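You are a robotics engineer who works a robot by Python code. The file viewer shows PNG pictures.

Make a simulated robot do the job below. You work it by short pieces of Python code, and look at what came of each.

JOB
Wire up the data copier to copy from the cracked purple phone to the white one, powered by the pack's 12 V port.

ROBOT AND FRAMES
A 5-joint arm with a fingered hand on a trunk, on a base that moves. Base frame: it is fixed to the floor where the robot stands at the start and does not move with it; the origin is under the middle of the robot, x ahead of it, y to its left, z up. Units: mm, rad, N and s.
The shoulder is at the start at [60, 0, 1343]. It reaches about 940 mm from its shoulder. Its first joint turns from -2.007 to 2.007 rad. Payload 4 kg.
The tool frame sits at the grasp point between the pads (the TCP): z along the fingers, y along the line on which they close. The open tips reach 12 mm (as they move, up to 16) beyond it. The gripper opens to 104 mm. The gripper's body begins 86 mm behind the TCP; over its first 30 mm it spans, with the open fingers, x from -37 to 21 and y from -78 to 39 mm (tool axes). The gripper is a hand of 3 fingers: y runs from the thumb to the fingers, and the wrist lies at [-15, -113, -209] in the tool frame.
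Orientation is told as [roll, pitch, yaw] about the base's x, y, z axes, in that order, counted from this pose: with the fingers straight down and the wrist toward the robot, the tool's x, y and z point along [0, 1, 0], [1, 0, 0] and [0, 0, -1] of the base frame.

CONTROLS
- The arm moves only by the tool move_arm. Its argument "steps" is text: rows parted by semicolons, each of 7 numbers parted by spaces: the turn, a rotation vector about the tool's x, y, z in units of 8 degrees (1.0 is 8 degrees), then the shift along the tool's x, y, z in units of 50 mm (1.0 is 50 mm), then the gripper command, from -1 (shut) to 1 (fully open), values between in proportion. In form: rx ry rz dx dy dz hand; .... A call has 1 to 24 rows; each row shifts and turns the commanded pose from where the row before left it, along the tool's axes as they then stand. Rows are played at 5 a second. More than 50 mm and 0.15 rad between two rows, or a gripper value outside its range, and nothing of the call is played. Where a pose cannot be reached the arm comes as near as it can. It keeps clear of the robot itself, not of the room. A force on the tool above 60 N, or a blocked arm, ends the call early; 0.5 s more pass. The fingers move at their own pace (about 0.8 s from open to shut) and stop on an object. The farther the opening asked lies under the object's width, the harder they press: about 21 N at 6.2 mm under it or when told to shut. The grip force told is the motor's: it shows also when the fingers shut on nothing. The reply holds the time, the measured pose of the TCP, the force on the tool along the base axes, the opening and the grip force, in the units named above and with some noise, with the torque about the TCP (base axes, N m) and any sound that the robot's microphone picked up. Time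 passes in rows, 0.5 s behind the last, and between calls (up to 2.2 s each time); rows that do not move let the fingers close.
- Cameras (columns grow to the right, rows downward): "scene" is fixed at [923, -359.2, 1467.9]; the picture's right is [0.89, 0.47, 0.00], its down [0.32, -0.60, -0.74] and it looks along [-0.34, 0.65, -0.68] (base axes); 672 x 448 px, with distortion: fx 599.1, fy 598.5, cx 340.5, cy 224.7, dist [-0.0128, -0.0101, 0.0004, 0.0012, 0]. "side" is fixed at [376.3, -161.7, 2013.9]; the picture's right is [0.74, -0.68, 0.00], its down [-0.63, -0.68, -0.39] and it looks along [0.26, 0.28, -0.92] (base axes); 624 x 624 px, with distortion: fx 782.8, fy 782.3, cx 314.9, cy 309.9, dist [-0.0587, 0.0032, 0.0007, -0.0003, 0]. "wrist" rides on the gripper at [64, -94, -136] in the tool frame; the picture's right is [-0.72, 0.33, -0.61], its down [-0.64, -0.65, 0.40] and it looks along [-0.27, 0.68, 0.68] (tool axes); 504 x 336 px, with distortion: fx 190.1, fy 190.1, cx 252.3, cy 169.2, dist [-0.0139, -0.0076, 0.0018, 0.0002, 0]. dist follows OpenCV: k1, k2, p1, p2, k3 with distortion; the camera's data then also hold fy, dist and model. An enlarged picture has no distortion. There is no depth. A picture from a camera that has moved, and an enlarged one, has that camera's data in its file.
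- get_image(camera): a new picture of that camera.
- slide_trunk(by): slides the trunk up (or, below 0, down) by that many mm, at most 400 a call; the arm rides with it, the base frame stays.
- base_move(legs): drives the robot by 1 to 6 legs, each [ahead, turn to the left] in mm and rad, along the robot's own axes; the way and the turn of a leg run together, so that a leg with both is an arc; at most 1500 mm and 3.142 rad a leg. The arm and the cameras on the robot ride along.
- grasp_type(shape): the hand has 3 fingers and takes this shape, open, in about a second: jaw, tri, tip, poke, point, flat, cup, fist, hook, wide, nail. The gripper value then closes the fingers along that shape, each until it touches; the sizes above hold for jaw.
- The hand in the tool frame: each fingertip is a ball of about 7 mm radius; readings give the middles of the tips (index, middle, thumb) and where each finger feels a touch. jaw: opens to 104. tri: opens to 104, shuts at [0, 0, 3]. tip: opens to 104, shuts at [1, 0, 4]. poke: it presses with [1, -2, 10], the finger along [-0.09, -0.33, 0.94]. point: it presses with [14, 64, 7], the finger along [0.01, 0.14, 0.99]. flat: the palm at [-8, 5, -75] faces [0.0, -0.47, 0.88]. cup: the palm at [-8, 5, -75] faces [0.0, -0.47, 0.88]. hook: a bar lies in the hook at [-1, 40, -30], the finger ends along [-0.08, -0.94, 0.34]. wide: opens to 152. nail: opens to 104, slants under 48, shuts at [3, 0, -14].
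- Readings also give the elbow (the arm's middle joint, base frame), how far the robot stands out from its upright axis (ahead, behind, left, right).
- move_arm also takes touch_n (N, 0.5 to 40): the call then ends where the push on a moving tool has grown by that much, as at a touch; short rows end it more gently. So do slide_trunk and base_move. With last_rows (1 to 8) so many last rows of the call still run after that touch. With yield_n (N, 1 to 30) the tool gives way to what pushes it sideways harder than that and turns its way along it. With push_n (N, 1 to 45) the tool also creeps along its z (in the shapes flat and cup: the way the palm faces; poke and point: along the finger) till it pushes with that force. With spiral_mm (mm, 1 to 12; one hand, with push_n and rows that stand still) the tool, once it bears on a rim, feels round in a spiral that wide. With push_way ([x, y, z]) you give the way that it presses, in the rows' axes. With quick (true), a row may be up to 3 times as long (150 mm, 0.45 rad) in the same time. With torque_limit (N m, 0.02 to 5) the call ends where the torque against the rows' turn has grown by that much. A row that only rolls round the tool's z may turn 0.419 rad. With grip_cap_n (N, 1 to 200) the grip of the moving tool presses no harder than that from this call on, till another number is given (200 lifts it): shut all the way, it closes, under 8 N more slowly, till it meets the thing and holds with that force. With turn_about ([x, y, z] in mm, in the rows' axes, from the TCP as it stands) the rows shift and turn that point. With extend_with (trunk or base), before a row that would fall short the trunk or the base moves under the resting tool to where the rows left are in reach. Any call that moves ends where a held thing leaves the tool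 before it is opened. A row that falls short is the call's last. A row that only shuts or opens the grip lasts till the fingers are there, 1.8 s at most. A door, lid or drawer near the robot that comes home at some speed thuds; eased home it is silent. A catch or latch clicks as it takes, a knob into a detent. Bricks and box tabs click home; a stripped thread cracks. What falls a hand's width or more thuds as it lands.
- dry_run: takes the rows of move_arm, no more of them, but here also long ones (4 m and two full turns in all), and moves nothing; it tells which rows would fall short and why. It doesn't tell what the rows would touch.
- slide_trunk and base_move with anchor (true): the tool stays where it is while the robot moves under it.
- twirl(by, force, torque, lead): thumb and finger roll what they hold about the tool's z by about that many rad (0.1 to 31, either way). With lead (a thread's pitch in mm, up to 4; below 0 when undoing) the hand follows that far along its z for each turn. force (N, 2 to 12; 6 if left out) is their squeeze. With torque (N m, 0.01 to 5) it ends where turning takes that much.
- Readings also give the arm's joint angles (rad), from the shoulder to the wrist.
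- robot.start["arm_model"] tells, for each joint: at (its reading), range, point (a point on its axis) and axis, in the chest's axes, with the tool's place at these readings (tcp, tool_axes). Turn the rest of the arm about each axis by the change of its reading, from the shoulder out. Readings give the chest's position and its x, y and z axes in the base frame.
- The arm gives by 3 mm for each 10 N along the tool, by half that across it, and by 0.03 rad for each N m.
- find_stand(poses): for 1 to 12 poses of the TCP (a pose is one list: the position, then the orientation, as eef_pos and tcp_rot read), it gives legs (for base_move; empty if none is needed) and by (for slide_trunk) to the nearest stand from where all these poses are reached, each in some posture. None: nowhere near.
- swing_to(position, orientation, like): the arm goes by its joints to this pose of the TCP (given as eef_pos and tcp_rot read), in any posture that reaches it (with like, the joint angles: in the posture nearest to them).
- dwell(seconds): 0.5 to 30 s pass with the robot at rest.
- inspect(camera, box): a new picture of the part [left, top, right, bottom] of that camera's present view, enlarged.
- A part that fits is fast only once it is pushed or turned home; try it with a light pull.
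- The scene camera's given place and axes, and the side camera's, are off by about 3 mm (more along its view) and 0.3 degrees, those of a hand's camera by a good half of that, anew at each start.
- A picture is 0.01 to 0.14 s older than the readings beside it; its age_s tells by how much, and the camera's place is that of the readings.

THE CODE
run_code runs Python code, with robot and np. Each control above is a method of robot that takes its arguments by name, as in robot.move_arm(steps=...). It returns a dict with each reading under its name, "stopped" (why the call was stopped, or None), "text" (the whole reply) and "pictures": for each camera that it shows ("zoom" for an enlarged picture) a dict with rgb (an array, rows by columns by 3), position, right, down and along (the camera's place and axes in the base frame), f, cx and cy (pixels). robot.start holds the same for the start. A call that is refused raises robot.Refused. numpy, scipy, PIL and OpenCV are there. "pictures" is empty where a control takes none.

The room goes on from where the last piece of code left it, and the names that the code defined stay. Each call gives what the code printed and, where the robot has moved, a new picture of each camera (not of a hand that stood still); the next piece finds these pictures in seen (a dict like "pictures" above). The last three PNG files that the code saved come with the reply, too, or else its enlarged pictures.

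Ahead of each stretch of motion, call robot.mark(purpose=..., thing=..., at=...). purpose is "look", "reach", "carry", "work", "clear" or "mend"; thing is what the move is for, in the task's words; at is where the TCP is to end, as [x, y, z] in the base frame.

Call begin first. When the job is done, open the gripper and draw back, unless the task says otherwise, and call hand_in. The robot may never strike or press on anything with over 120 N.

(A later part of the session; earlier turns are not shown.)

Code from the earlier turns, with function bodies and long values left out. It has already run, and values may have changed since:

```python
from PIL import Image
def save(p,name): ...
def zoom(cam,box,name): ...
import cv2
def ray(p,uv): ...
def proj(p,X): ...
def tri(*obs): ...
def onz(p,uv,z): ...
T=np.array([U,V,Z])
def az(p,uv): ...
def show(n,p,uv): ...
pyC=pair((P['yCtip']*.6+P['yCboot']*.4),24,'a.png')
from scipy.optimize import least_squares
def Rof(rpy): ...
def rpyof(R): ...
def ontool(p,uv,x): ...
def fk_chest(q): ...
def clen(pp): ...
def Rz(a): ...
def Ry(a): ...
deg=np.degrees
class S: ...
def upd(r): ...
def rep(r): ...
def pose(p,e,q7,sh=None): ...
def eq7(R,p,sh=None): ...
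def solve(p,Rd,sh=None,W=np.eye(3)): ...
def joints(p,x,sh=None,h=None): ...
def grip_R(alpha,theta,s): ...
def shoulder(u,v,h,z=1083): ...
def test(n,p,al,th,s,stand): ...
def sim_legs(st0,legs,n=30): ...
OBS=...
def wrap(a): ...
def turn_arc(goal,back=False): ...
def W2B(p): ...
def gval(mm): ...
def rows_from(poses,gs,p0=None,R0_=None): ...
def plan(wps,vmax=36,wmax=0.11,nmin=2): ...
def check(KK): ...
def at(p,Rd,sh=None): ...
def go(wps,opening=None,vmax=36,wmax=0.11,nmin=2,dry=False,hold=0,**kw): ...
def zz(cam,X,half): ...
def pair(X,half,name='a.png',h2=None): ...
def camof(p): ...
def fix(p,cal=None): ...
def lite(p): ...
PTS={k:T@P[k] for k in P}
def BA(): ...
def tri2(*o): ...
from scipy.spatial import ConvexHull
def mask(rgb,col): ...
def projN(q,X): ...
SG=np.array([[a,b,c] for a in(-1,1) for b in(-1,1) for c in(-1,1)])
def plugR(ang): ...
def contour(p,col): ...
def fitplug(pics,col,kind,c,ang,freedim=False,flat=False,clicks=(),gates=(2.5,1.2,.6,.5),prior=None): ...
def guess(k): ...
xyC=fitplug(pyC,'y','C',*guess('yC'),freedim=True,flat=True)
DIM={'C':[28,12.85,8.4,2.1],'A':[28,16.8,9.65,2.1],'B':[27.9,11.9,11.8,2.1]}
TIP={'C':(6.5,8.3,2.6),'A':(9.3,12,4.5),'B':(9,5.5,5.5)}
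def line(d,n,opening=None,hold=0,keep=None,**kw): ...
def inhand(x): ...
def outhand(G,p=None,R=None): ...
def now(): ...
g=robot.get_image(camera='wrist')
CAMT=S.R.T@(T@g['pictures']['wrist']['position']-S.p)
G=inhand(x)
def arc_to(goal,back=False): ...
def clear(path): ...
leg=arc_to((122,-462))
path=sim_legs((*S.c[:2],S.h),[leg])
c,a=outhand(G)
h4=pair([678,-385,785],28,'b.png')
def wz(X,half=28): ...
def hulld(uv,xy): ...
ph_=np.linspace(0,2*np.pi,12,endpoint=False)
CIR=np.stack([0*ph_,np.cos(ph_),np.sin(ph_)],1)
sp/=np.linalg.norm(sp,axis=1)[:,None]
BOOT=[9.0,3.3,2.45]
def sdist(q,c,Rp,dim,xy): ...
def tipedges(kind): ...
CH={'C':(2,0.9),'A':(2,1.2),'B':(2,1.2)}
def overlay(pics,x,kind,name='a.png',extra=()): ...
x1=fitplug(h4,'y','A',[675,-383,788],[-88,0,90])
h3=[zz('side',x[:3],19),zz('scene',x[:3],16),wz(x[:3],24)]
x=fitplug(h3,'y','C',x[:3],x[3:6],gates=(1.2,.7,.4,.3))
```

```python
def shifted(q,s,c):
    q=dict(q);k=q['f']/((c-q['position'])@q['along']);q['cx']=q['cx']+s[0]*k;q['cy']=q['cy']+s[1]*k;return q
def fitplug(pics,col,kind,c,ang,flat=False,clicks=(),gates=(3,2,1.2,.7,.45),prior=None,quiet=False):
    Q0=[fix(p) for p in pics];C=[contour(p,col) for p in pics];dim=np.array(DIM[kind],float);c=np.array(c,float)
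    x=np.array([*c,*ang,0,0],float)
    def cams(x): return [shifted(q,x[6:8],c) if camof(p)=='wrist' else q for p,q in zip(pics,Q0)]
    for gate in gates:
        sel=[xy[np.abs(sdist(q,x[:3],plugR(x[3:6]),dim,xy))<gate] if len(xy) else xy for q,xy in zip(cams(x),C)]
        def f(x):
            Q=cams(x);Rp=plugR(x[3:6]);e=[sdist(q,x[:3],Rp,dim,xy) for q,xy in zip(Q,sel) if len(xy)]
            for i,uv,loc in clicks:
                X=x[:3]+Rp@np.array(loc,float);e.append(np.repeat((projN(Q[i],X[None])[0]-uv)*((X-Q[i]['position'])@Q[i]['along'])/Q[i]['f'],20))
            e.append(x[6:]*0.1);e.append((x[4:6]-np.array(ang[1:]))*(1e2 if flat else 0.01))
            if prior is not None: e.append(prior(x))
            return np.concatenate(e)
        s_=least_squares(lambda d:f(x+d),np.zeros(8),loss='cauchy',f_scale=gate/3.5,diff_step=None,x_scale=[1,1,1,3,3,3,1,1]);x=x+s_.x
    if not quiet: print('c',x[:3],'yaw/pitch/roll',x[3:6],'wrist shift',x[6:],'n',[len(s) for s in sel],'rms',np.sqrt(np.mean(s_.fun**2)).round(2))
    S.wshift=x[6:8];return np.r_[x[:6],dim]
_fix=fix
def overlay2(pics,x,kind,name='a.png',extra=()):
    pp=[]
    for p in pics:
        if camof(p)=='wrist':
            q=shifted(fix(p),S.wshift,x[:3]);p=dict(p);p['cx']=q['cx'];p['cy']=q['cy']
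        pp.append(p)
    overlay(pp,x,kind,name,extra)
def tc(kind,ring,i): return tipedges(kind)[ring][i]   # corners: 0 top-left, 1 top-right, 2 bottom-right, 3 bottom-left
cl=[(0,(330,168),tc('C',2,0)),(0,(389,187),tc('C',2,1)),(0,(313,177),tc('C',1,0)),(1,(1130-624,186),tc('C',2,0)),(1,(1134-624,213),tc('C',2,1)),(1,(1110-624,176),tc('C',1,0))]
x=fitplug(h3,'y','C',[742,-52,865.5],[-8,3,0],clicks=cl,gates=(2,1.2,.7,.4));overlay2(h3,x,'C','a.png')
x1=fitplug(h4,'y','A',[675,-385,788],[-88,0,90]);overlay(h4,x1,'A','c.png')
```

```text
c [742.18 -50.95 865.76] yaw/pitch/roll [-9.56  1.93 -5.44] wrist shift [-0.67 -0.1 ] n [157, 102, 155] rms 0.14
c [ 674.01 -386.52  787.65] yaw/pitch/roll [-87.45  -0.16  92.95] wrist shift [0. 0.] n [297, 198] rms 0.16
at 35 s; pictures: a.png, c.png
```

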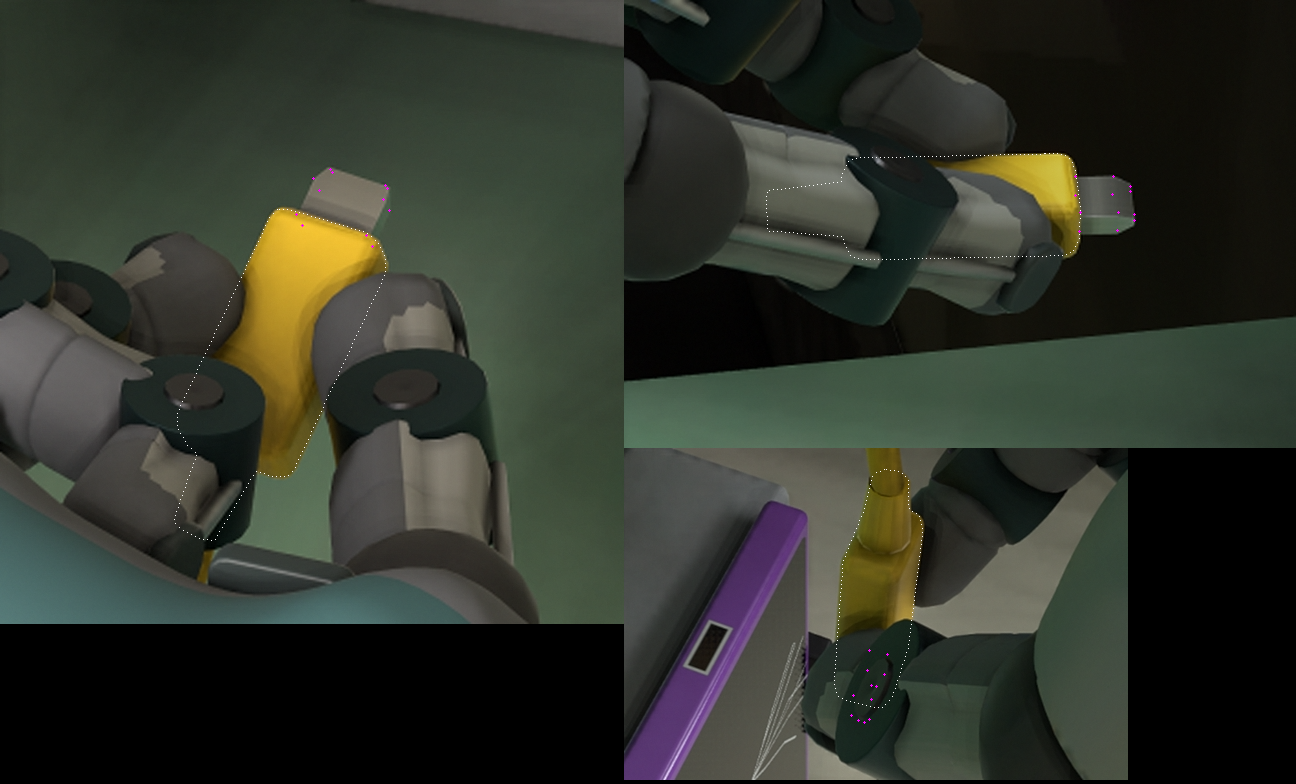

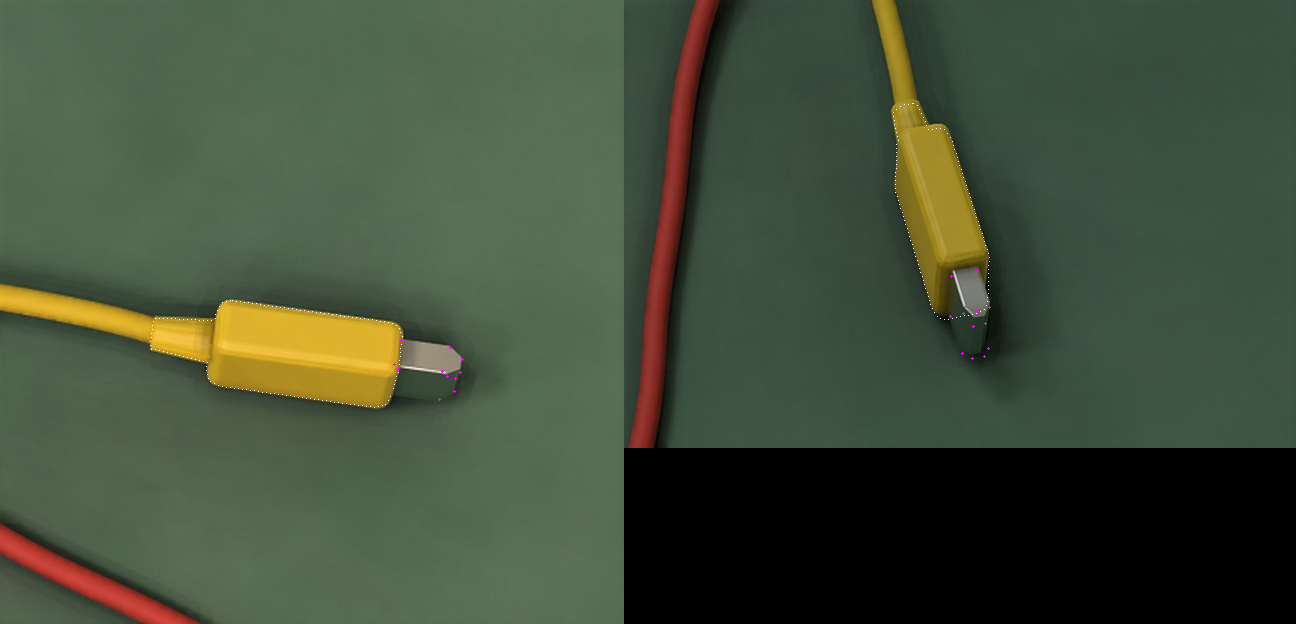

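```python
G=inhand(x)
robot.mark(purpose="mend",thing="yellow cable's small plug, askew in the pinch",at=W2B([752,-27,790.5]))
x0=eq7(S.R,S.p)
r=go([((750,-30,825),x0),((752,-27,793.5),x0)],vmax=16,hold=1)
r=line([0,0,790-S.p[2]],5,touch_n=1.5)
c,a=outhand(G);print(c,a)
h3=[zz('side',c,24),zz('scene',c,22),wz(c,40)]
x=fitplug(h3,'y','C',c,a,gates=(1.5,1,.7,.4));overlay2(h3,x,'C','a.png')
```

```text
rows 7 qmin [-1.67  0.87  1.38 -0.41 -1.17] qmax [-1.65  1.08  1.54 -0.37 -1.17] Dmax 583 ok
t 36.5 stop None | p [750.96 -24.06 793.1 ] F [ 0.34  0.12 -0.5 ] open 11.9 grip 9.0 tips [0.6, 12.1, 3.5] [0.5, -11.0, 1.9]
   base [ 123.86 -465.83 1047.4 ] -54.06 q [-1.67  1.08  0.    1.37  0.   -0.41 -1.17] {'touch': [[0.6, 8.8, 2.9], None, [-0.8, -6.6, 2.9]], "joints allow a turn about the tool's z of": [0.0, 0.0]}
   miss [-1.04  2.94 -0.4 ] [ 0.04  0.38 -0.08]
t 38.0 stop None | p [751.25 -26.02 790.4 ] F [-0.58  0.05  1.2 ] open 11.9 grip 9.7 tips [0.6, 12.1, 3.5] [0.5, -11.0, 1.9]
   base [ 123.52 -465.95 1047.4 ] -54.05 q [-1.67  1.09  0.    1.37  0.   -0.41 -1.17] {'touch': [[0.6, 8.5, 2.7], None, [0.1, -5.8, 4.1]], "joints allow a turn about the tool's z of": [0.0, 0.0]}
   went [ 0.3  -1.96 -2.7 ]
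[753.69 -23.54 784.84] [np.float64(-8.524435187677733), np.float64(1.593328851065182), np.float64(-5.489477457145521)]
c [753.66 -24.35 785.74] yaw/pitch/roll [ -9.83   0.78 -12.33] wrist shift [-0.33 -0.07] n [122, 69, 45] rms 0.15
at 38 s; pictures: scene, wrist, side, a.png
```

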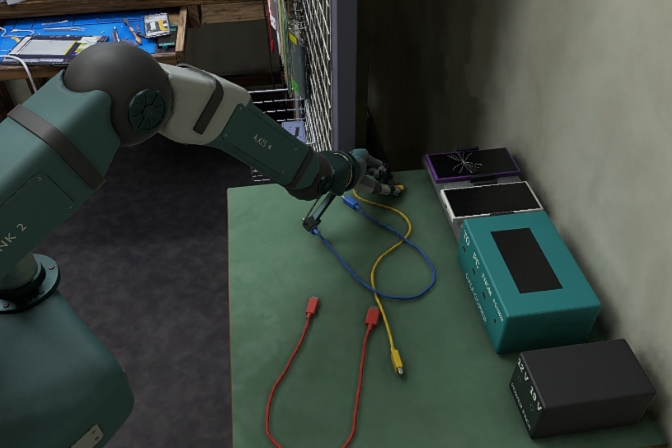

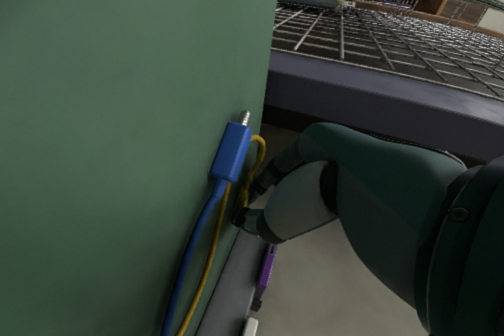

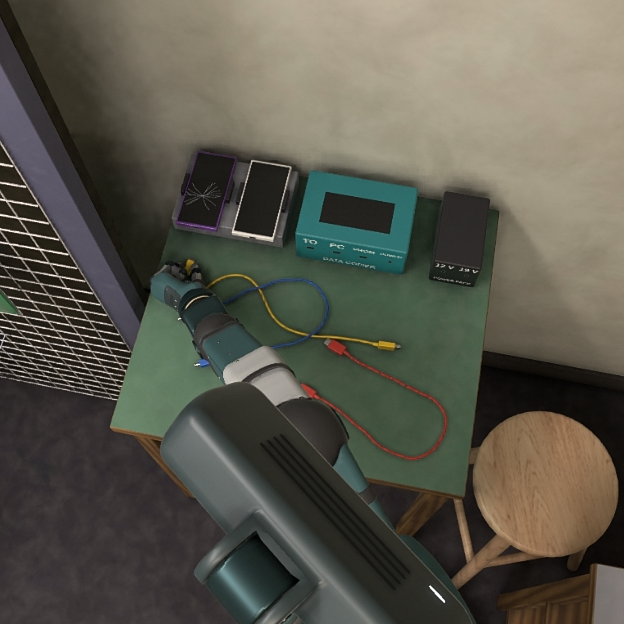

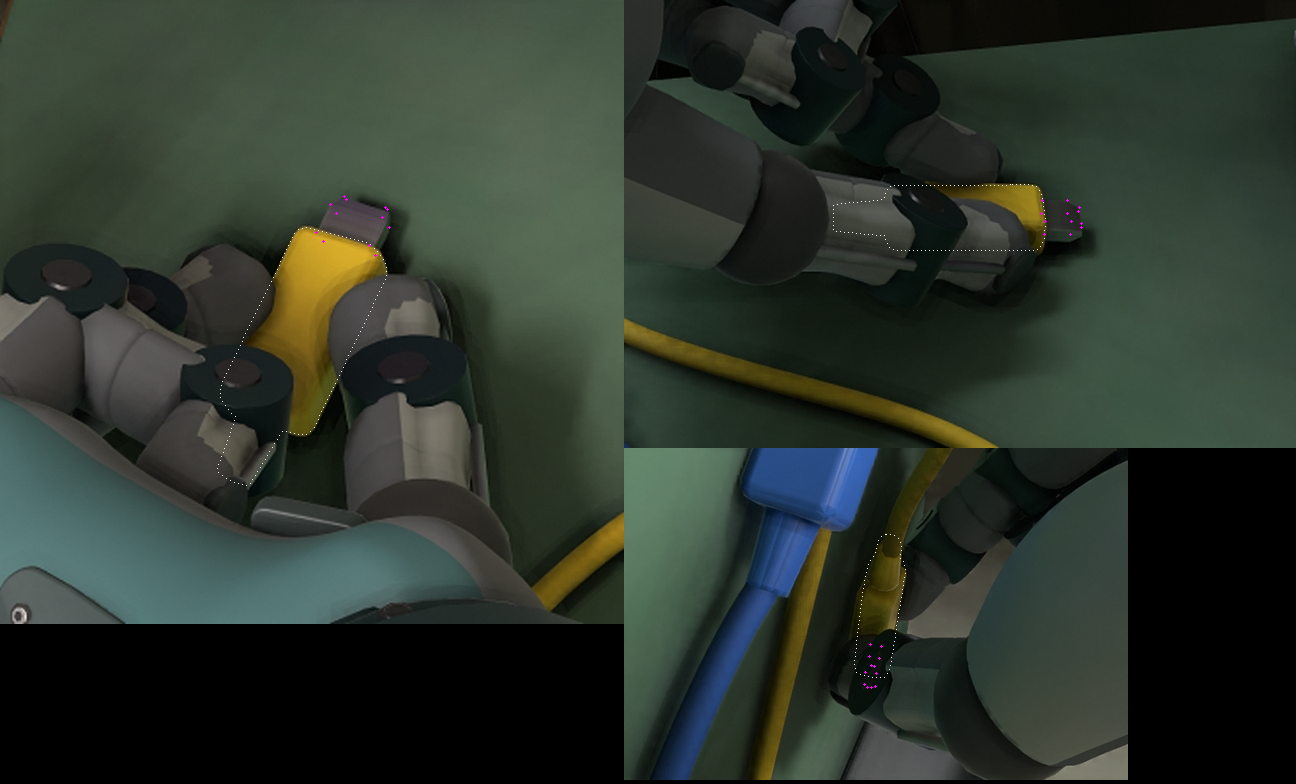

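```python
x0=eq7(S.R,S.p)
r=go([((764,-26,792.5),x0),((777,-27,790.6),x0)],vmax=8,hold=2)
r=line([0,0,0],1,opening=15,hold=3,grip_cap_n=4)
c,a=outhand(G);print(c,a)
h3=[zz('side',c,24),zz('scene',c,22),wz(c,40)]
x=fitplug(h3,'y','C',c,[0,0,0]);overlay2(h3,x,'C','a.png')
```

```text
rows 5 qmin [-1.66  1.09  1.27 -0.4  -1.17] qmax [-1.64  1.13  1.36 -0.35 -1.17] Dmax 603 ok
t 39.9 stop None | p [778.69 -27.73 791.1 ] F [0.77 1.05 0.3 ] open 11.9 grip 9.1 tips [1.3, 12.3, 4.2] [0.5, -11.0, 1.9]
   base [ 123.66 -465.93 1047.4 ] -54.05 q [-1.64  1.13  0.    1.27  0.   -0.35 -1.17] {'mean force': [-0.01, 0.44, 0.63], 'touch': [[1.4, 7.2, 3.4], None, [-0.3, -5.5, 2.7]], "joints allow a turn about the tool's z of": [0.0, 0.0]}
   miss [ 1.69 -0.73  0.5 ] [-0.12  0.05  0.  ]
t 41.0 stop None | p [778.77 -27.78 791.  ] F [-0.34  0.38  0.5 ] open 13.9 grip 0.2 tips [0.8, 13.6, 3.7] [0.2, -12.7, 3.2]
   base [ 123.66 -465.93 1047.4 ] -54.06 q [-1.64  1.13  0.    1.27  0.   -0.35 -1.17] {'mean force': [-0.26, 0.23, 0.8], 'touch': [[0.5, 6.7, 2.8], None, [-0.7, -5.1, 3.7]], "joints allow a turn about the tool's z of": [0.0, 0.0]}
   went [ 0.08 -0.06 -0.1 ]
[781.27 -25.38 785.43] [np.float64(-9.894759874179313), np.float64(1.6156223522643618), np.float64(-5.6599797990307)]
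c [780.19 -25.96 786.86] yaw/pitch/roll [-9.94 -9.46 -2.32] wrist shift [-1.06  0.44] n [155, 106, 50] rms 0.16
at 41 s; pictures: scene, wrist, side, a.png
```

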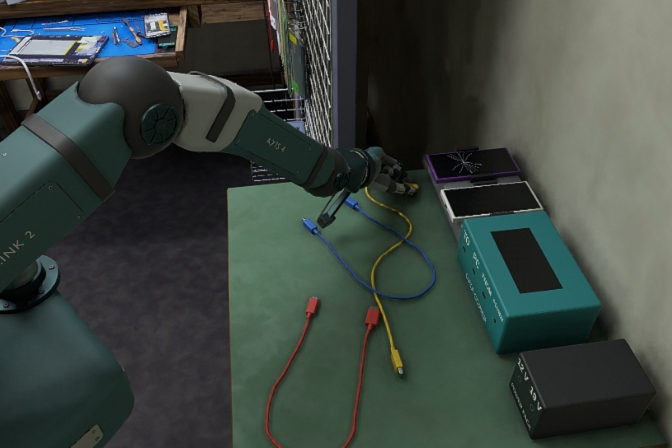

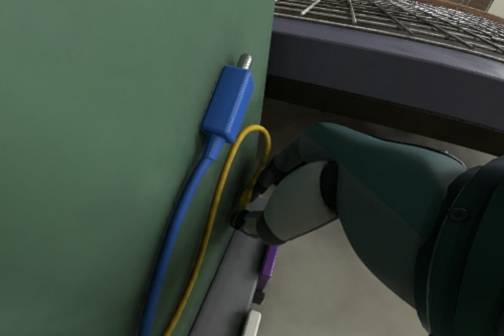

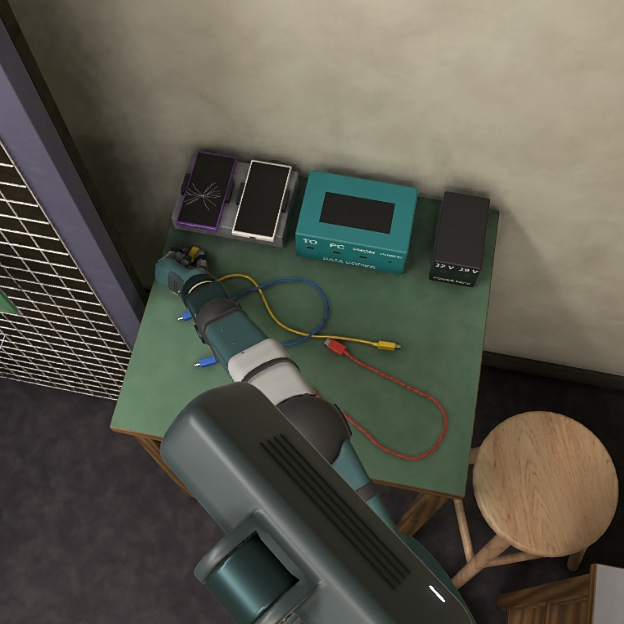

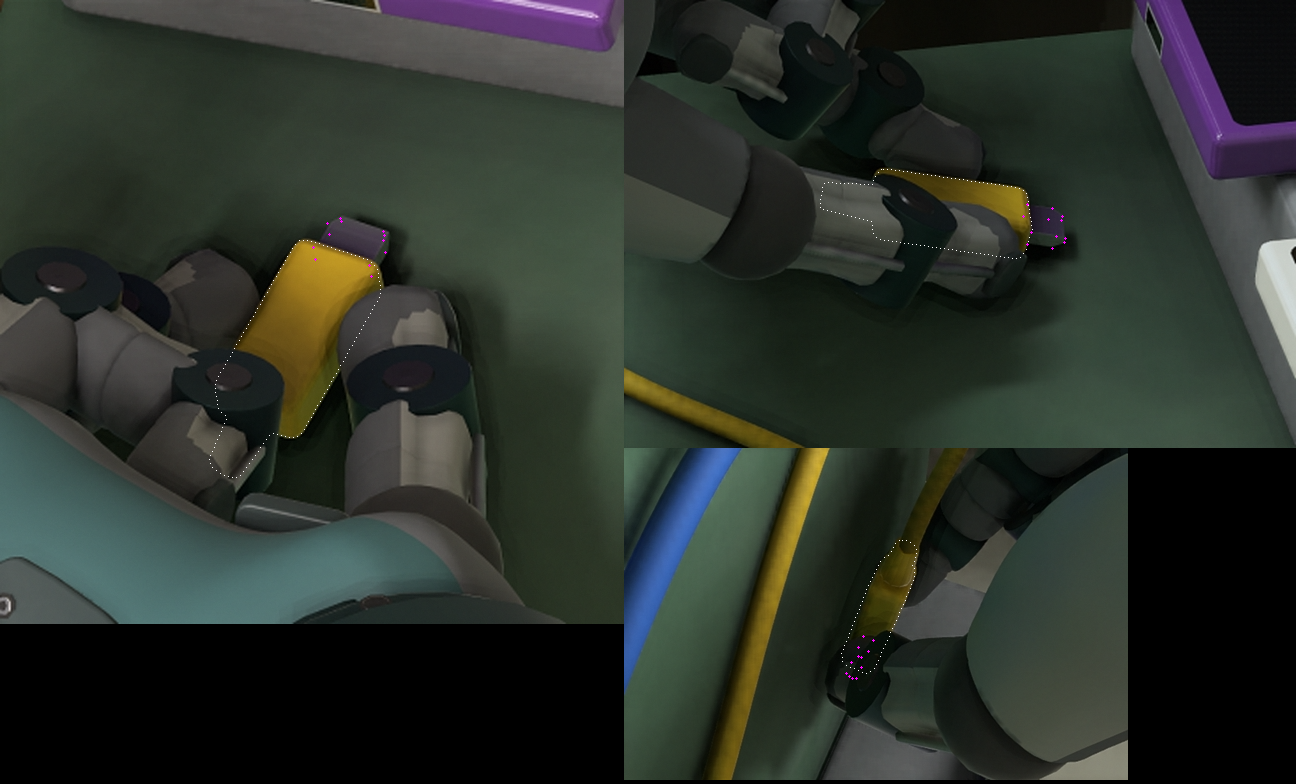

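```python
a=zz('scene',[735,-50,790],40);b=zoom('wrist',[160,90,340,260],'b.png');save(a,'a.png')
print(lite(a),lite(b))
```

```text
{'position': array([ 923. , -359.2, 1467.9]), 'right': array([0.89, 0.47, 0.  ]), 'down': array([ 0.32, -0.6 , -0.74]), 'along': array([-0.34,  0.65, -0.68]), 'f': 3351.9, 'cx': 70.3, 'cy': 379.1, 'age_s': 0.046} {'position': array([574.1, 278.8, 815.4]), 'right': array([-0.26,  0.22,  0.94]), 'down': array([ 0.94, -0.15,  0.29]), 'along': array([ 0.21,  0.96, -0.17]), 'f': 368.0, 'cx': 256.4, 'cy': 154.9, 'age_s': 0.024}
at 42 s; pictures: b.png, a.png
```

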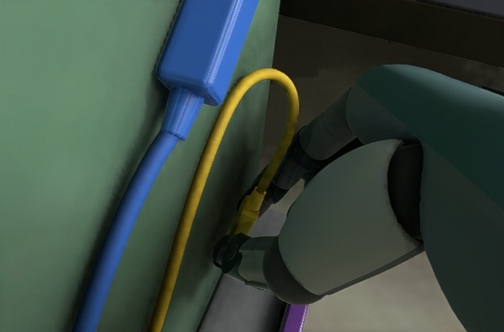

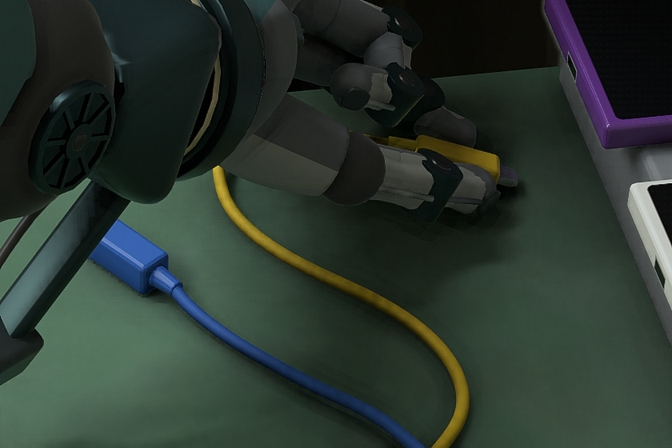

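```python
r=line([0,0,0],1,opening=18.2,hold=2)
c=x[:3]
h3=[zz('side',c,24),zz('scene',c,22),wz(c,40)]
x=fitplug(h3,'y','C',c,[0,-3,0]);overlay2(h3,x,'C','a.png')
```

```text
t 42.9 stop None | p [778.77 -27.78 790.9 ] F [ 0.06  0.08 -0.2 ] open 18.3 grip 0.0 tips [1.2, 15.0, 3.1] [-0.2, -13.8, 1.8]
   base [ 123.72 -465.85 1047.4 ] -54.05 q [-1.64  1.13  0.    1.27  0.   -0.35 -1.17] {'mean force': [0.14, -0.03, 0.14], "joints allow a turn about the tool's z of": [0.0, 0.0]}
   went [ 0.   0.  -0.1]
c [778.63 -23.74 786.94] yaw/pitch/roll [-22.06   5.38 -37.16] wrist shift [-2.37 10.13] n [93, 63, 20] rms 0.22
at 43 s; pictures: scene, wrist, side, a.png
```

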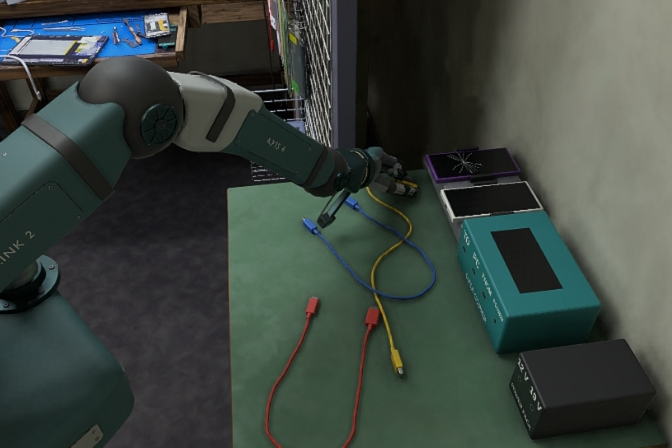

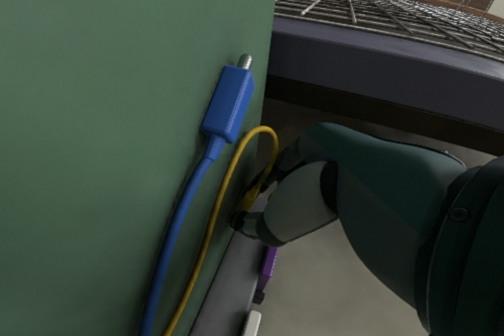

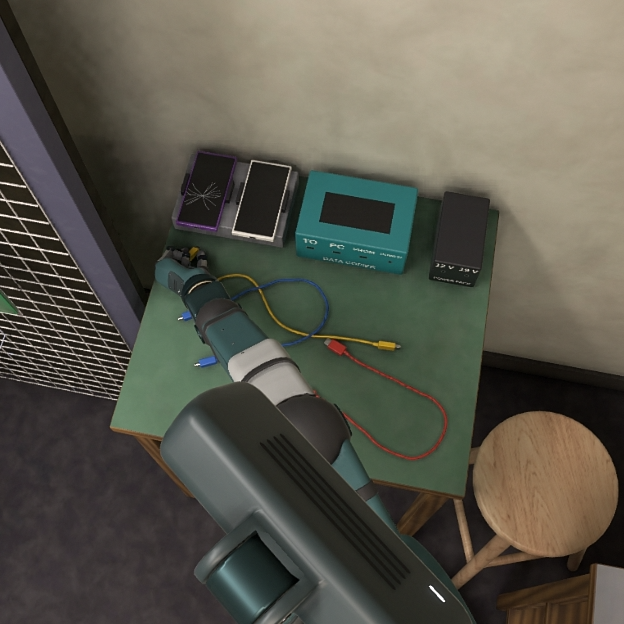

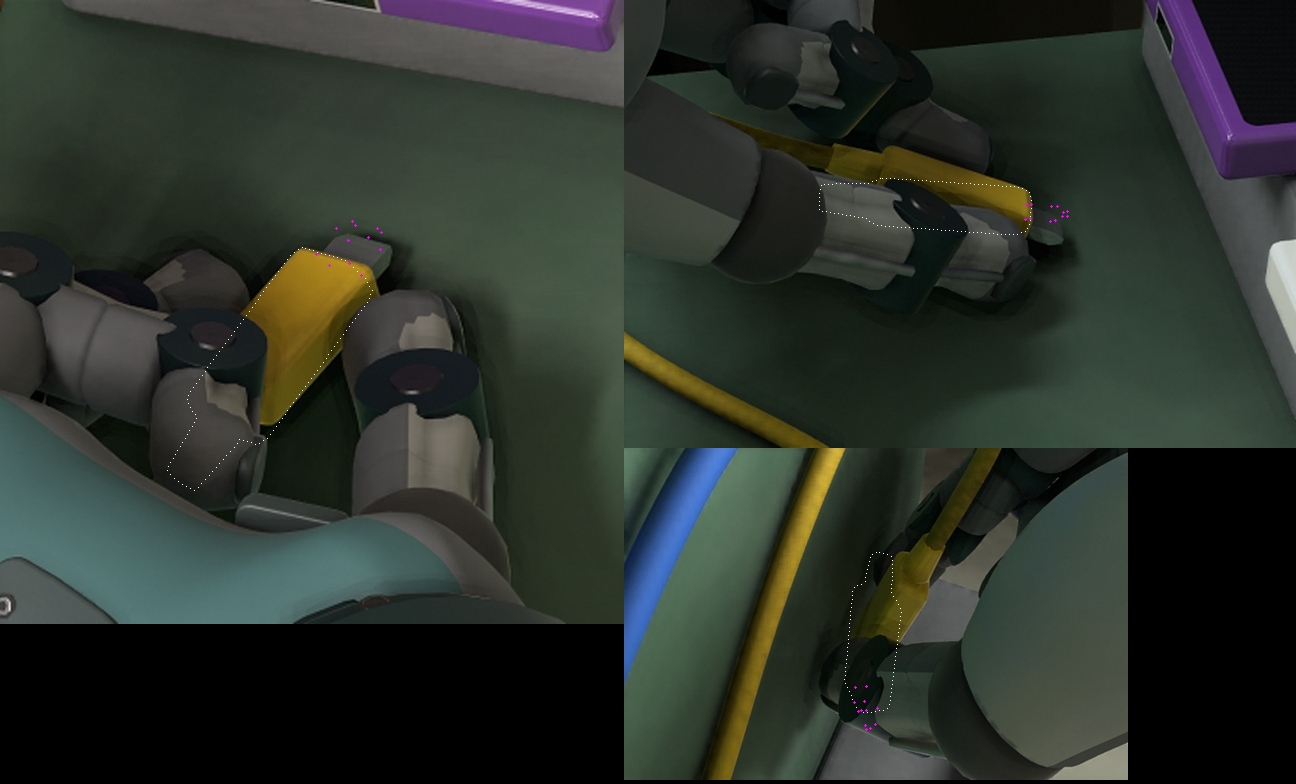

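```python
cl=[(0,(339,235),tc('C',2,0)),(0,(391,246),tc('C',2,1))]
x=fitplug(h3,'y','C',[779,-24,789],[-15,-17,0],clicks=cl,gates=(2,1.2,.7,.4));overlay2(h3,x,'C','a.png',extra=[S.p+S.R@S.tips[0],S.p+S.R@S.tips[2]])
Rp=plugR(x[3:6]);print([Rp.T@(S.p+S.R@t-x[:3]) for t in (np.array([1,15,3.5]),np.array([0,-15,2.7]))])
```

```text
c [778.81 -25.05 789.84] yaw/pitch/roll [-18.27 -16.23 -16.66] wrist shift [-1.28  0.43] n [132, 142, 74] rms 0.35
[array([-0.53, 12.5 ,  1.64]), array([  6.88, -16.18,  -3.27])]
at 43 s; pictures: a.png
```

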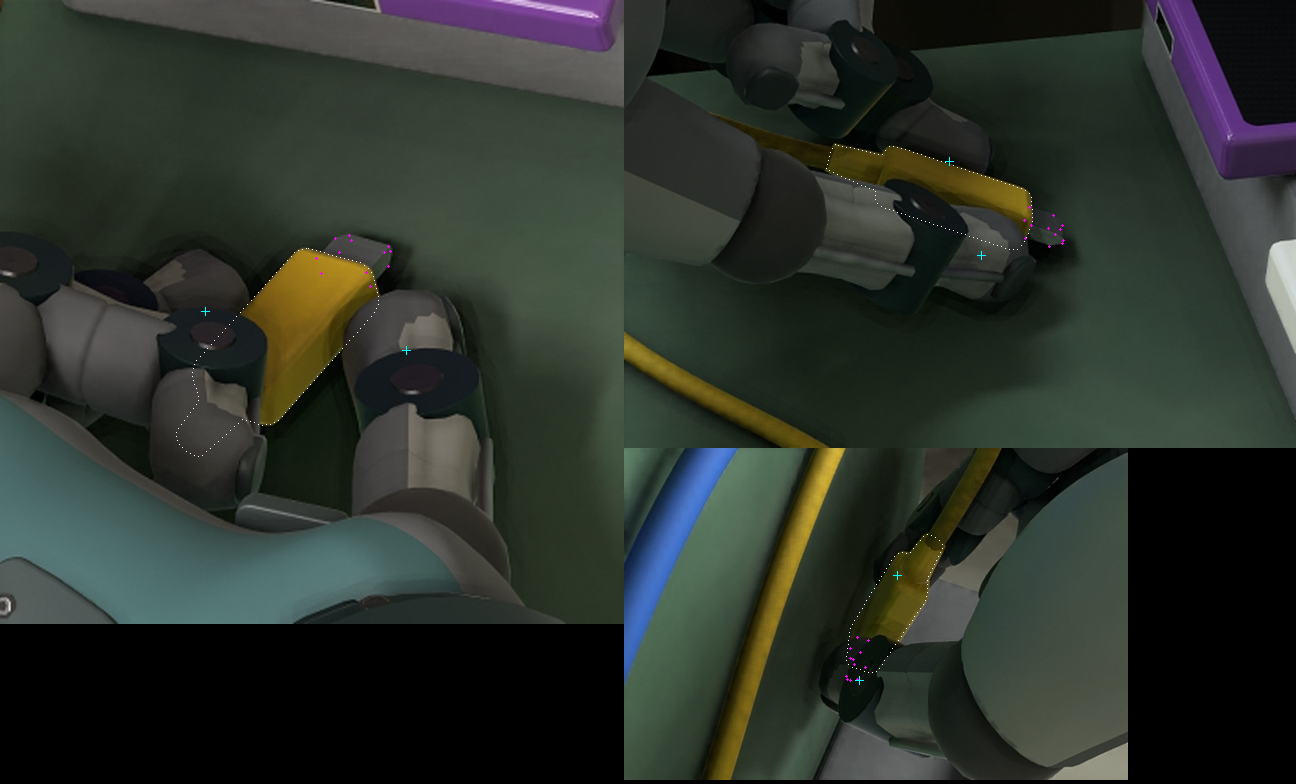

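```python
r=line([-3.5,1,0.8],2,hold=1)
r=line([0,0,0],1,opening=0,hold=4,grip_cap_n=200)
c=x[:3]
h3=[zz('side',c,24),zz('scene',c,22),wz(c,40)]
x=fitplug(h3,'y','C',c+[-1,-1,0],[-10,-15,-5]);overlay2(h3,x,'C','a.png',extra=[S.p+S.R@S.tips[0],S.p+S.R@S.tips[2]])
```

```text
t 43.9 stop None | p [774.77 -25.46 790.5 ] F [ 0.16 -0.12 -0.2 ] open 18.5 grip 0.1 tips [1.2, 15.0, 3.1] [-0.2, -13.8, 1.8]
   base [ 123.66 -465.93 1047.4 ] -54.06 q [-1.65  1.12  0.    1.28  0.   -0.35 -1.17] {"joints allow a turn about the tool's z of": [0.0, 0.0]}
   went [-4.    2.33 -0.4 ]
t 45.4 stop None | p [774.91 -25.44 790.4 ] F [ 0.46 -0.22 -0.1 ] open 8.1 grip 21.2 tips [1.3, 10.9, 4.4] [-0.2, -9.7, 3.4]
   base [ 123.72 -465.85 1047.4 ] -54.05 q [-1.65  1.12  0.    1.28  0.   -0.35 -1.17] {'mean force': [0.08, 0.06, -0.06], 'touch': [[0.7, 8.1, 3.0], None, [0.2, -6.0, 3.4]], "joints allow a turn about the tool's z of": [0.0, 0.0]}
   went [ 0.14  0.02 -0.1 ]
c [774.83 -23.3  790.21] yaw/pitch/roll [-11.13 -20.47 -10.3 ] wrist shift [-0.42 -1.13] n [109, 126, 54] rms 0.16
at 45 s; pictures: scene, wrist, side, a.png
```

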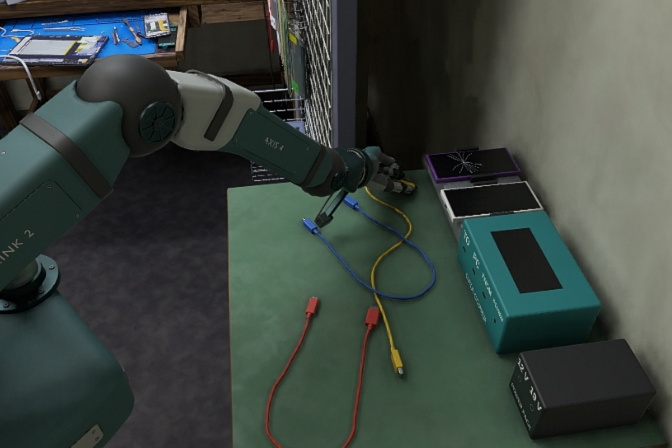

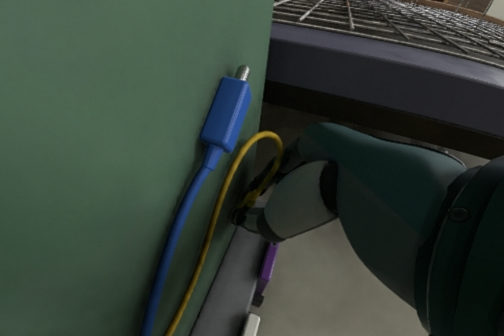

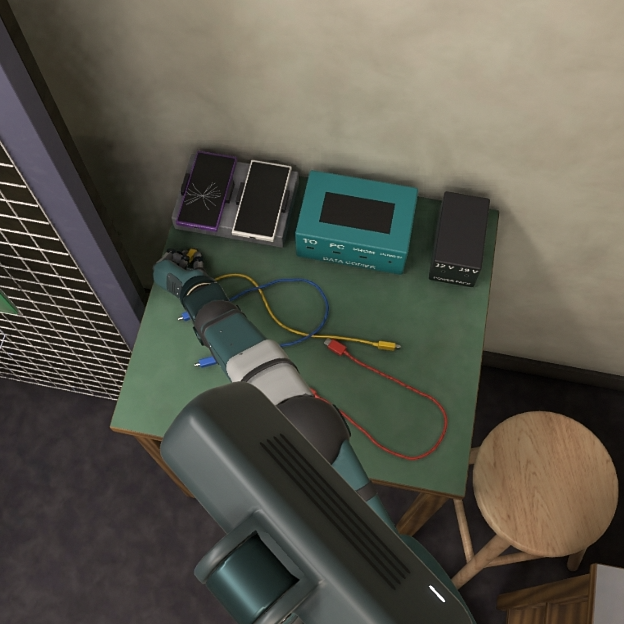

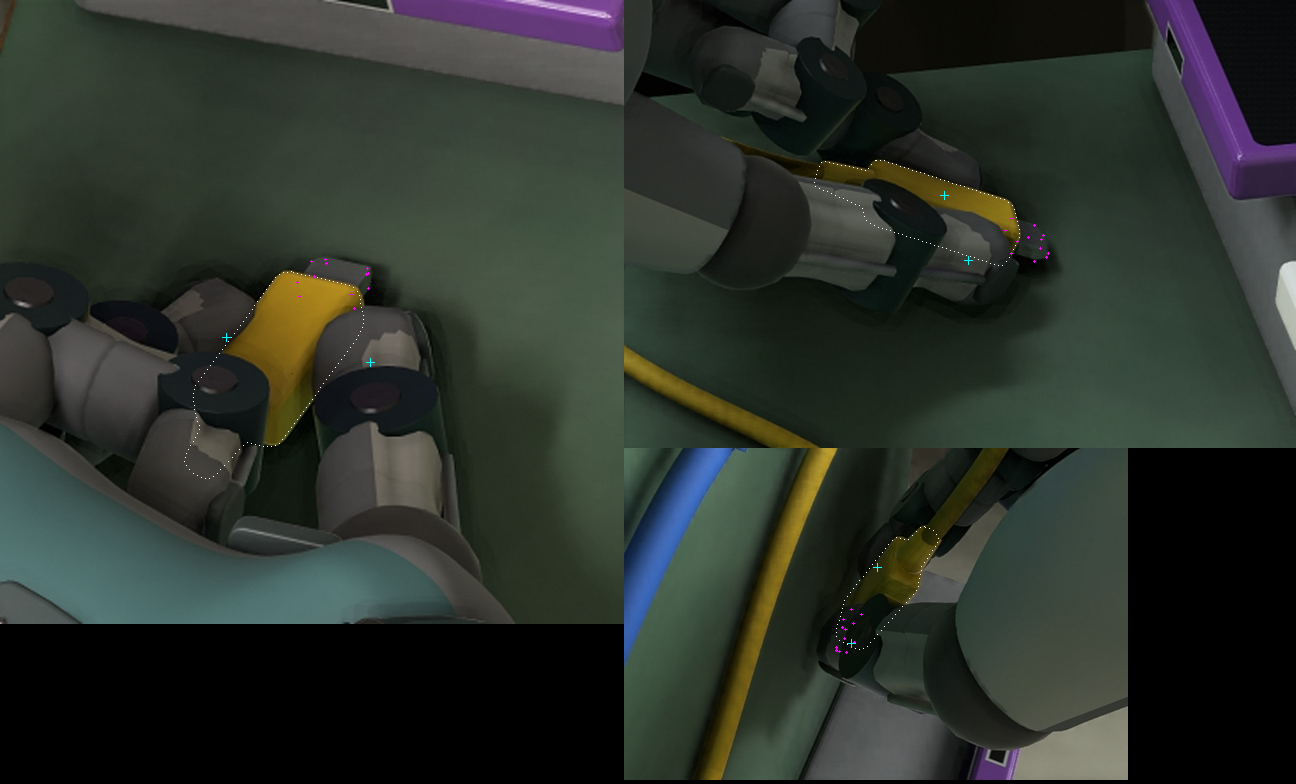

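```python
G=inhand(x);print(G[0]);Rp=plugR(x[3:6]);print([Rp.T@(S.p+S.R@t-x[:3]) for t in S.tips[[0,2]]])
def hand_for(tip,xq,G,kind,sh=None):
    off=G[0]+G[1]@np.array([DIM[kind][0]/2+TIP[kind][0],0,0]);p=np.array(tip,float)
    for _ in range(4): R=pose(p,*xq,sh)[0];p=np.array(tip,float)-R@off
    return p,R
tipgoal=PTS['purple']+[3,0,0]
for e in np.arange(1.7,2.15,.06):
    for q7 in np.arange(-1.55,-1.1,.1):
        p,R=hand_for(tipgoal,(e,q7),G,'C');a=np.array(outhand(G,p,R)[1]);cam=p+R@CAMT
        if np.abs(a).max()<17: print(round(e,2),round(q7,2),a,'cam',cam,round(cam[2]-780))
```

```text
[ 0.25  2.13 -0.02]
[array([ 2.7 ,  9.45, -0.93]), array([  5.11, -11.06,  -1.82])]
1.7 -1.55 [-5.04  8.14 -9.59] cam [ 658.74 -133.82  782.  ] 2
1.7 -1.45 [-6.3   4.09 -5.58] cam [ 654.55 -128.25  784.32] 4
1.7 -1.35 [-7.31 -0.03 -1.66] cam [ 650.56 -122.72  787.29] 7
1.7 -1.25 [-8.06 -4.19  2.21] cam [ 646.82 -117.29  790.87] 11
1.7 -1.15 [-8.57 -8.39  6.06] cam [ 643.37 -112.01  795.03] 15
1.76 -1.55 [ -4.74   5.7  -12.02] cam [ 656.98 -135.28  793.33] 13
1.76 -1.45 [-6.17  1.7  -8.05] cam [ 652.89 -129.62  795.62] 16
1.76 -1.35 [-7.36 -2.38 -4.17] cam [ 649.04 -123.98  798.56] 19
1.76 -1.25 [-8.3  -6.51 -0.34] cam [ 645.46 -118.41  802.1 ] 22
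1.76 -1.15 [ -9.   -10.69   3.47] cam [ 642.2  -112.97  806.23] 26
1.82 -1.55 [ -4.55   3.24 -14.44] cam [ 655.74 -136.31  804.76] 25
1.82 -1.45 [ -6.15  -0.69 -10.52] cam [ 651.76 -130.56  807.03] 27
1.82 -1.35 [-7.51 -4.72 -6.69] cam [ 648.04 -124.8   809.93] 30
1.82 -1.25 [-8.64 -8.82 -2.92] cam [ 644.62 -119.1   813.43] 33
1.82 -1.15 [ -9.54 -12.97   0.84] cam [ 641.55 -113.49  817.5 ] 37
1.88 -1.55 [ -4.47   0.78 -16.84] cam [ 655.04 -136.89  816.28] 36
1.88 -1.45 [ -6.23  -3.09 -12.99] cam [ 651.16 -131.06  818.51] 39
1.88 -1.35 [-7.77 -7.05 -9.23] cam [ 647.57 -125.19  821.35] 41
1.88 -1.25 [ -9.09 -11.11  -5.52] cam [ 644.31 -119.35  824.8 ] 45
1.88 -1.15 [-10.19 -15.23  -1.84] cam [ 641.43 -113.59  828.79] 49
1.94 -1.45 [ -6.42  -5.47 -15.47] cam [ 651.09 -131.11  830.01] 50
1.94 -1.35 [ -8.14  -9.38 -11.79] cam [ 647.63 -125.14  832.8 ] 53
1.94 -1.25 [ -9.65 -13.37  -8.17] cam [ 644.53 -119.17  836.17] 56
2.0 -1.35 [ -8.61 -11.68 -14.38] cam [ 648.22 -124.65  844.22] 64
2.0 -1.25 [-10.33 -15.61 -10.86] cam [ 645.28 -118.56  847.5 ] 67
at 45 s; pictures: none, as the robot has not moved
```

```python
xq=(1.79,-1.33)
p,R=hand_for(PTS['purple']+[-6.5,0.5,0],xq,G,'C');print(p,outhand(G,p,R),p+R@CAMT)
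robot.mark(purpose="carry",thing="yellow cable's small plug to the purple phone",at=W2B(p))
x0=np.array(eq7(S.R,S.p))
r=go([(S.p+[2,-1,22],x0*.65+.35*np.array(xq)),(p,xq)],vmax=12,wmax=.07,hold=2)
c,a=outhand(G);print(c,a)
h3=[zz('side',c+[10,0,0],22),zz('scene',c+[10,0,0],20),wz(c+[8,0,0],30)]
x=fitplug(h3,'y','C',c,a,gates=(2,1.2,.7,.4));overlay2(h3,x,'C','a.png',extra=[PTS['purple']])
def tipof(x,kind): return x[:3]+plugR(x[3:6])@[DIM[kind][0]/2+TIP[kind][0],0,0]
print(tipof(x,'C')-PTS['purple'])
```

```text
[785.98 -28.26 827.46] (array([785.84, -26.13, 827.34]), [np.float64(-7.192842068219742), np.float64(-4.367479041546226), np.float64(-4.664254875134329)]) [ 639.   -124.14  804.89]
rows 7 qmin [-1.65  1.1   1.29 -0.7  -1.33] qmax [-1.64  1.13  1.36 -0.37 -1.18] Dmax 600 ok
t 47.4 stop None | p [784.17 -29.9  826.8 ] F [-0.22  0.04 -0.3 ] open 8.1 grip 21.0 tips [1.3, 10.9, 4.4] [-0.2, -9.7, 3.4]
   base [ 123.72 -465.85 1047.4 ] -54.05 q [-1.64  1.12  0.    1.37  0.   -0.7  -1.33] {'mean force': [-0.2, -0.42, 0.1], 'touch': [[1.6, 7.4, 3.3], None, [0.1, -5.9, 2.5]], "joints allow a turn about the tool's z of": [0.0, -0.175]}
   miss [-1.81 -1.63 -0.66] [ 0.28  0.01 -0.03]
[784.04 -27.76 826.7 ] [np.float64(-7.2028135315173625), np.float64(-4.416416822115264), np.float64(-4.384909400259347)]
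c [785.26 -27.63 827.6 ] yaw/pitch/roll [-6.17 -4.32 -6.29] wrist shift [-0.63 -1.3 ] n [201, 175, 61] rms 0.15
[-7.05 -0.64  0.27]
at 47 s; pictures: scene, wrist, side, a.png
```

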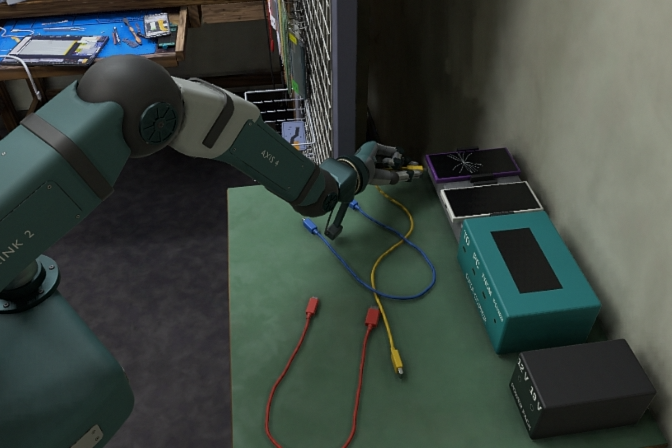

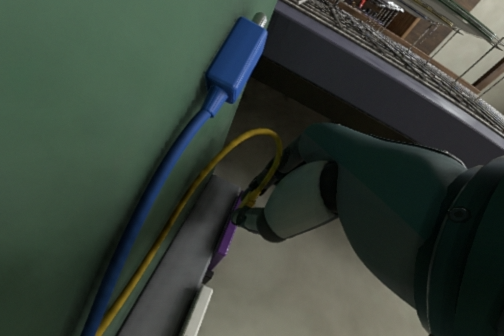

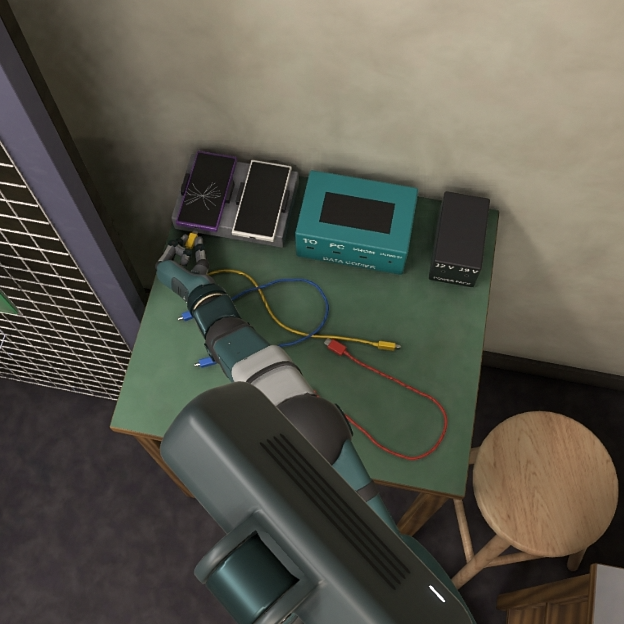

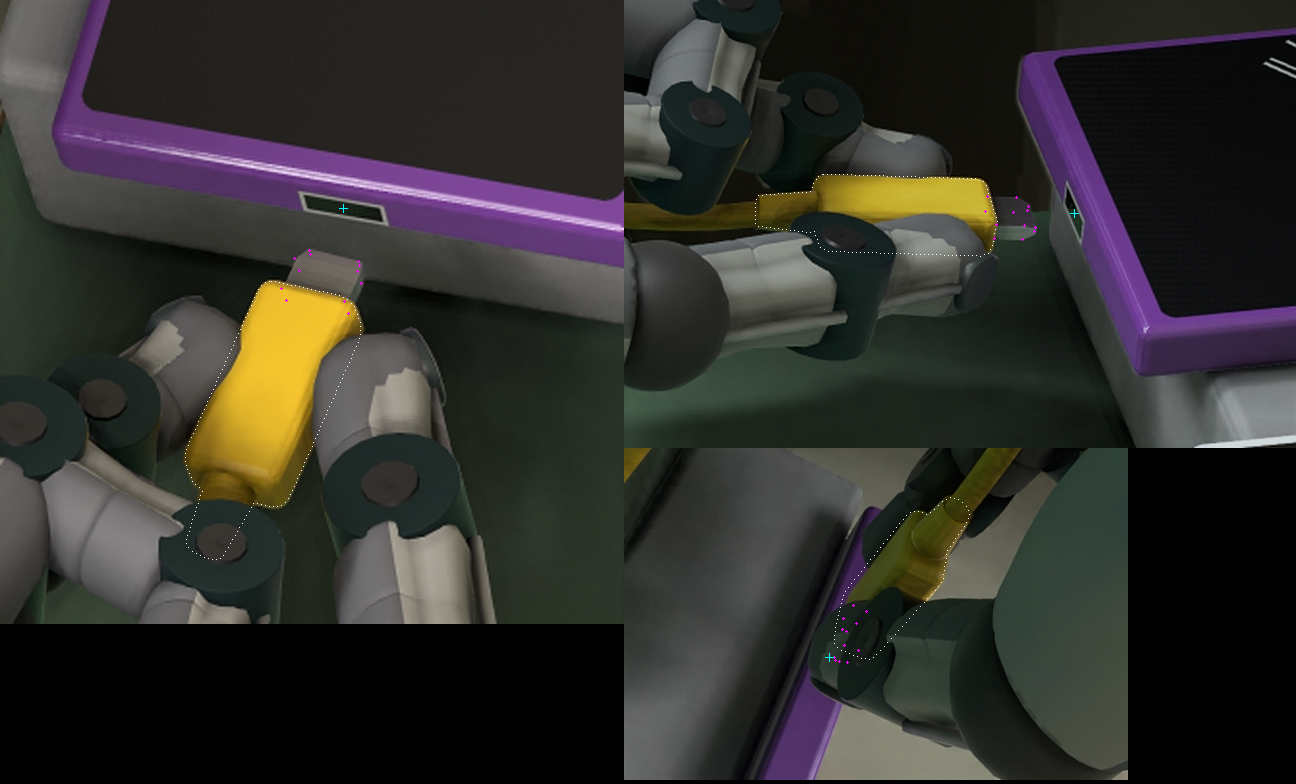

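```python
robot.mark(purpose="work",thing="yellow cable's small plug into the purple phone",at=W2B(S.p+[13.5,-1,-1]))
def look(col,kind,port,c,a,name='a.png',wrist=False,**kw):
    pics=[zz('side',c+[10,0,0],22),zz('scene',c+[10,0,0],20)]+([wz(c+[8,0,0],30)] if wrist else [])
    x=fitplug(pics,col,kind,c,a,**{'gates':(1.6,1.1,.7,.4),**kw});overlay2(pics,x,kind,name,extra=[PTS[port]])
    print('tip - port',tipof(x,kind)-PTS[port]);S.pics=pics;return x
G=inhand(x)
r=line([5.5,0.5,-0.3],3,hold=2)
x=look('y','C','purple',*outhand(G))
```

```text
t 48.5 stop None | p [789.18 -28.5  827.5 ] F [ 0.22 -0.54 -1.2 ] open 8.1 grip 21.1 tips [1.3, 10.9, 4.4] [-0.2, -9.7, 3.4]
   base [ 123.72 -465.85 1047.4 ] -54.05 q [-1.64  1.13  0.    1.34  0.   -0.69 -1.33] {'mean force': [0.3, -0.18, -0.84], 'touch': [[0.5, 8.5, 3.5], None, [0.3, -6.0, 3.4]], "joints allow a turn about the tool's z of": [0.0, -0.175]}
   went [5.01 1.4  0.7 ]
c [791.04 -27.16 827.5 ] yaw/pitch/roll [-6.76 -3.95 -8.09] wrist shift [0. 0.] n [197, 177] rms 0.13
tip - port [-1.28 -0.38  0.31]
at 49 s; pictures: scene, wrist, side, a.png
```

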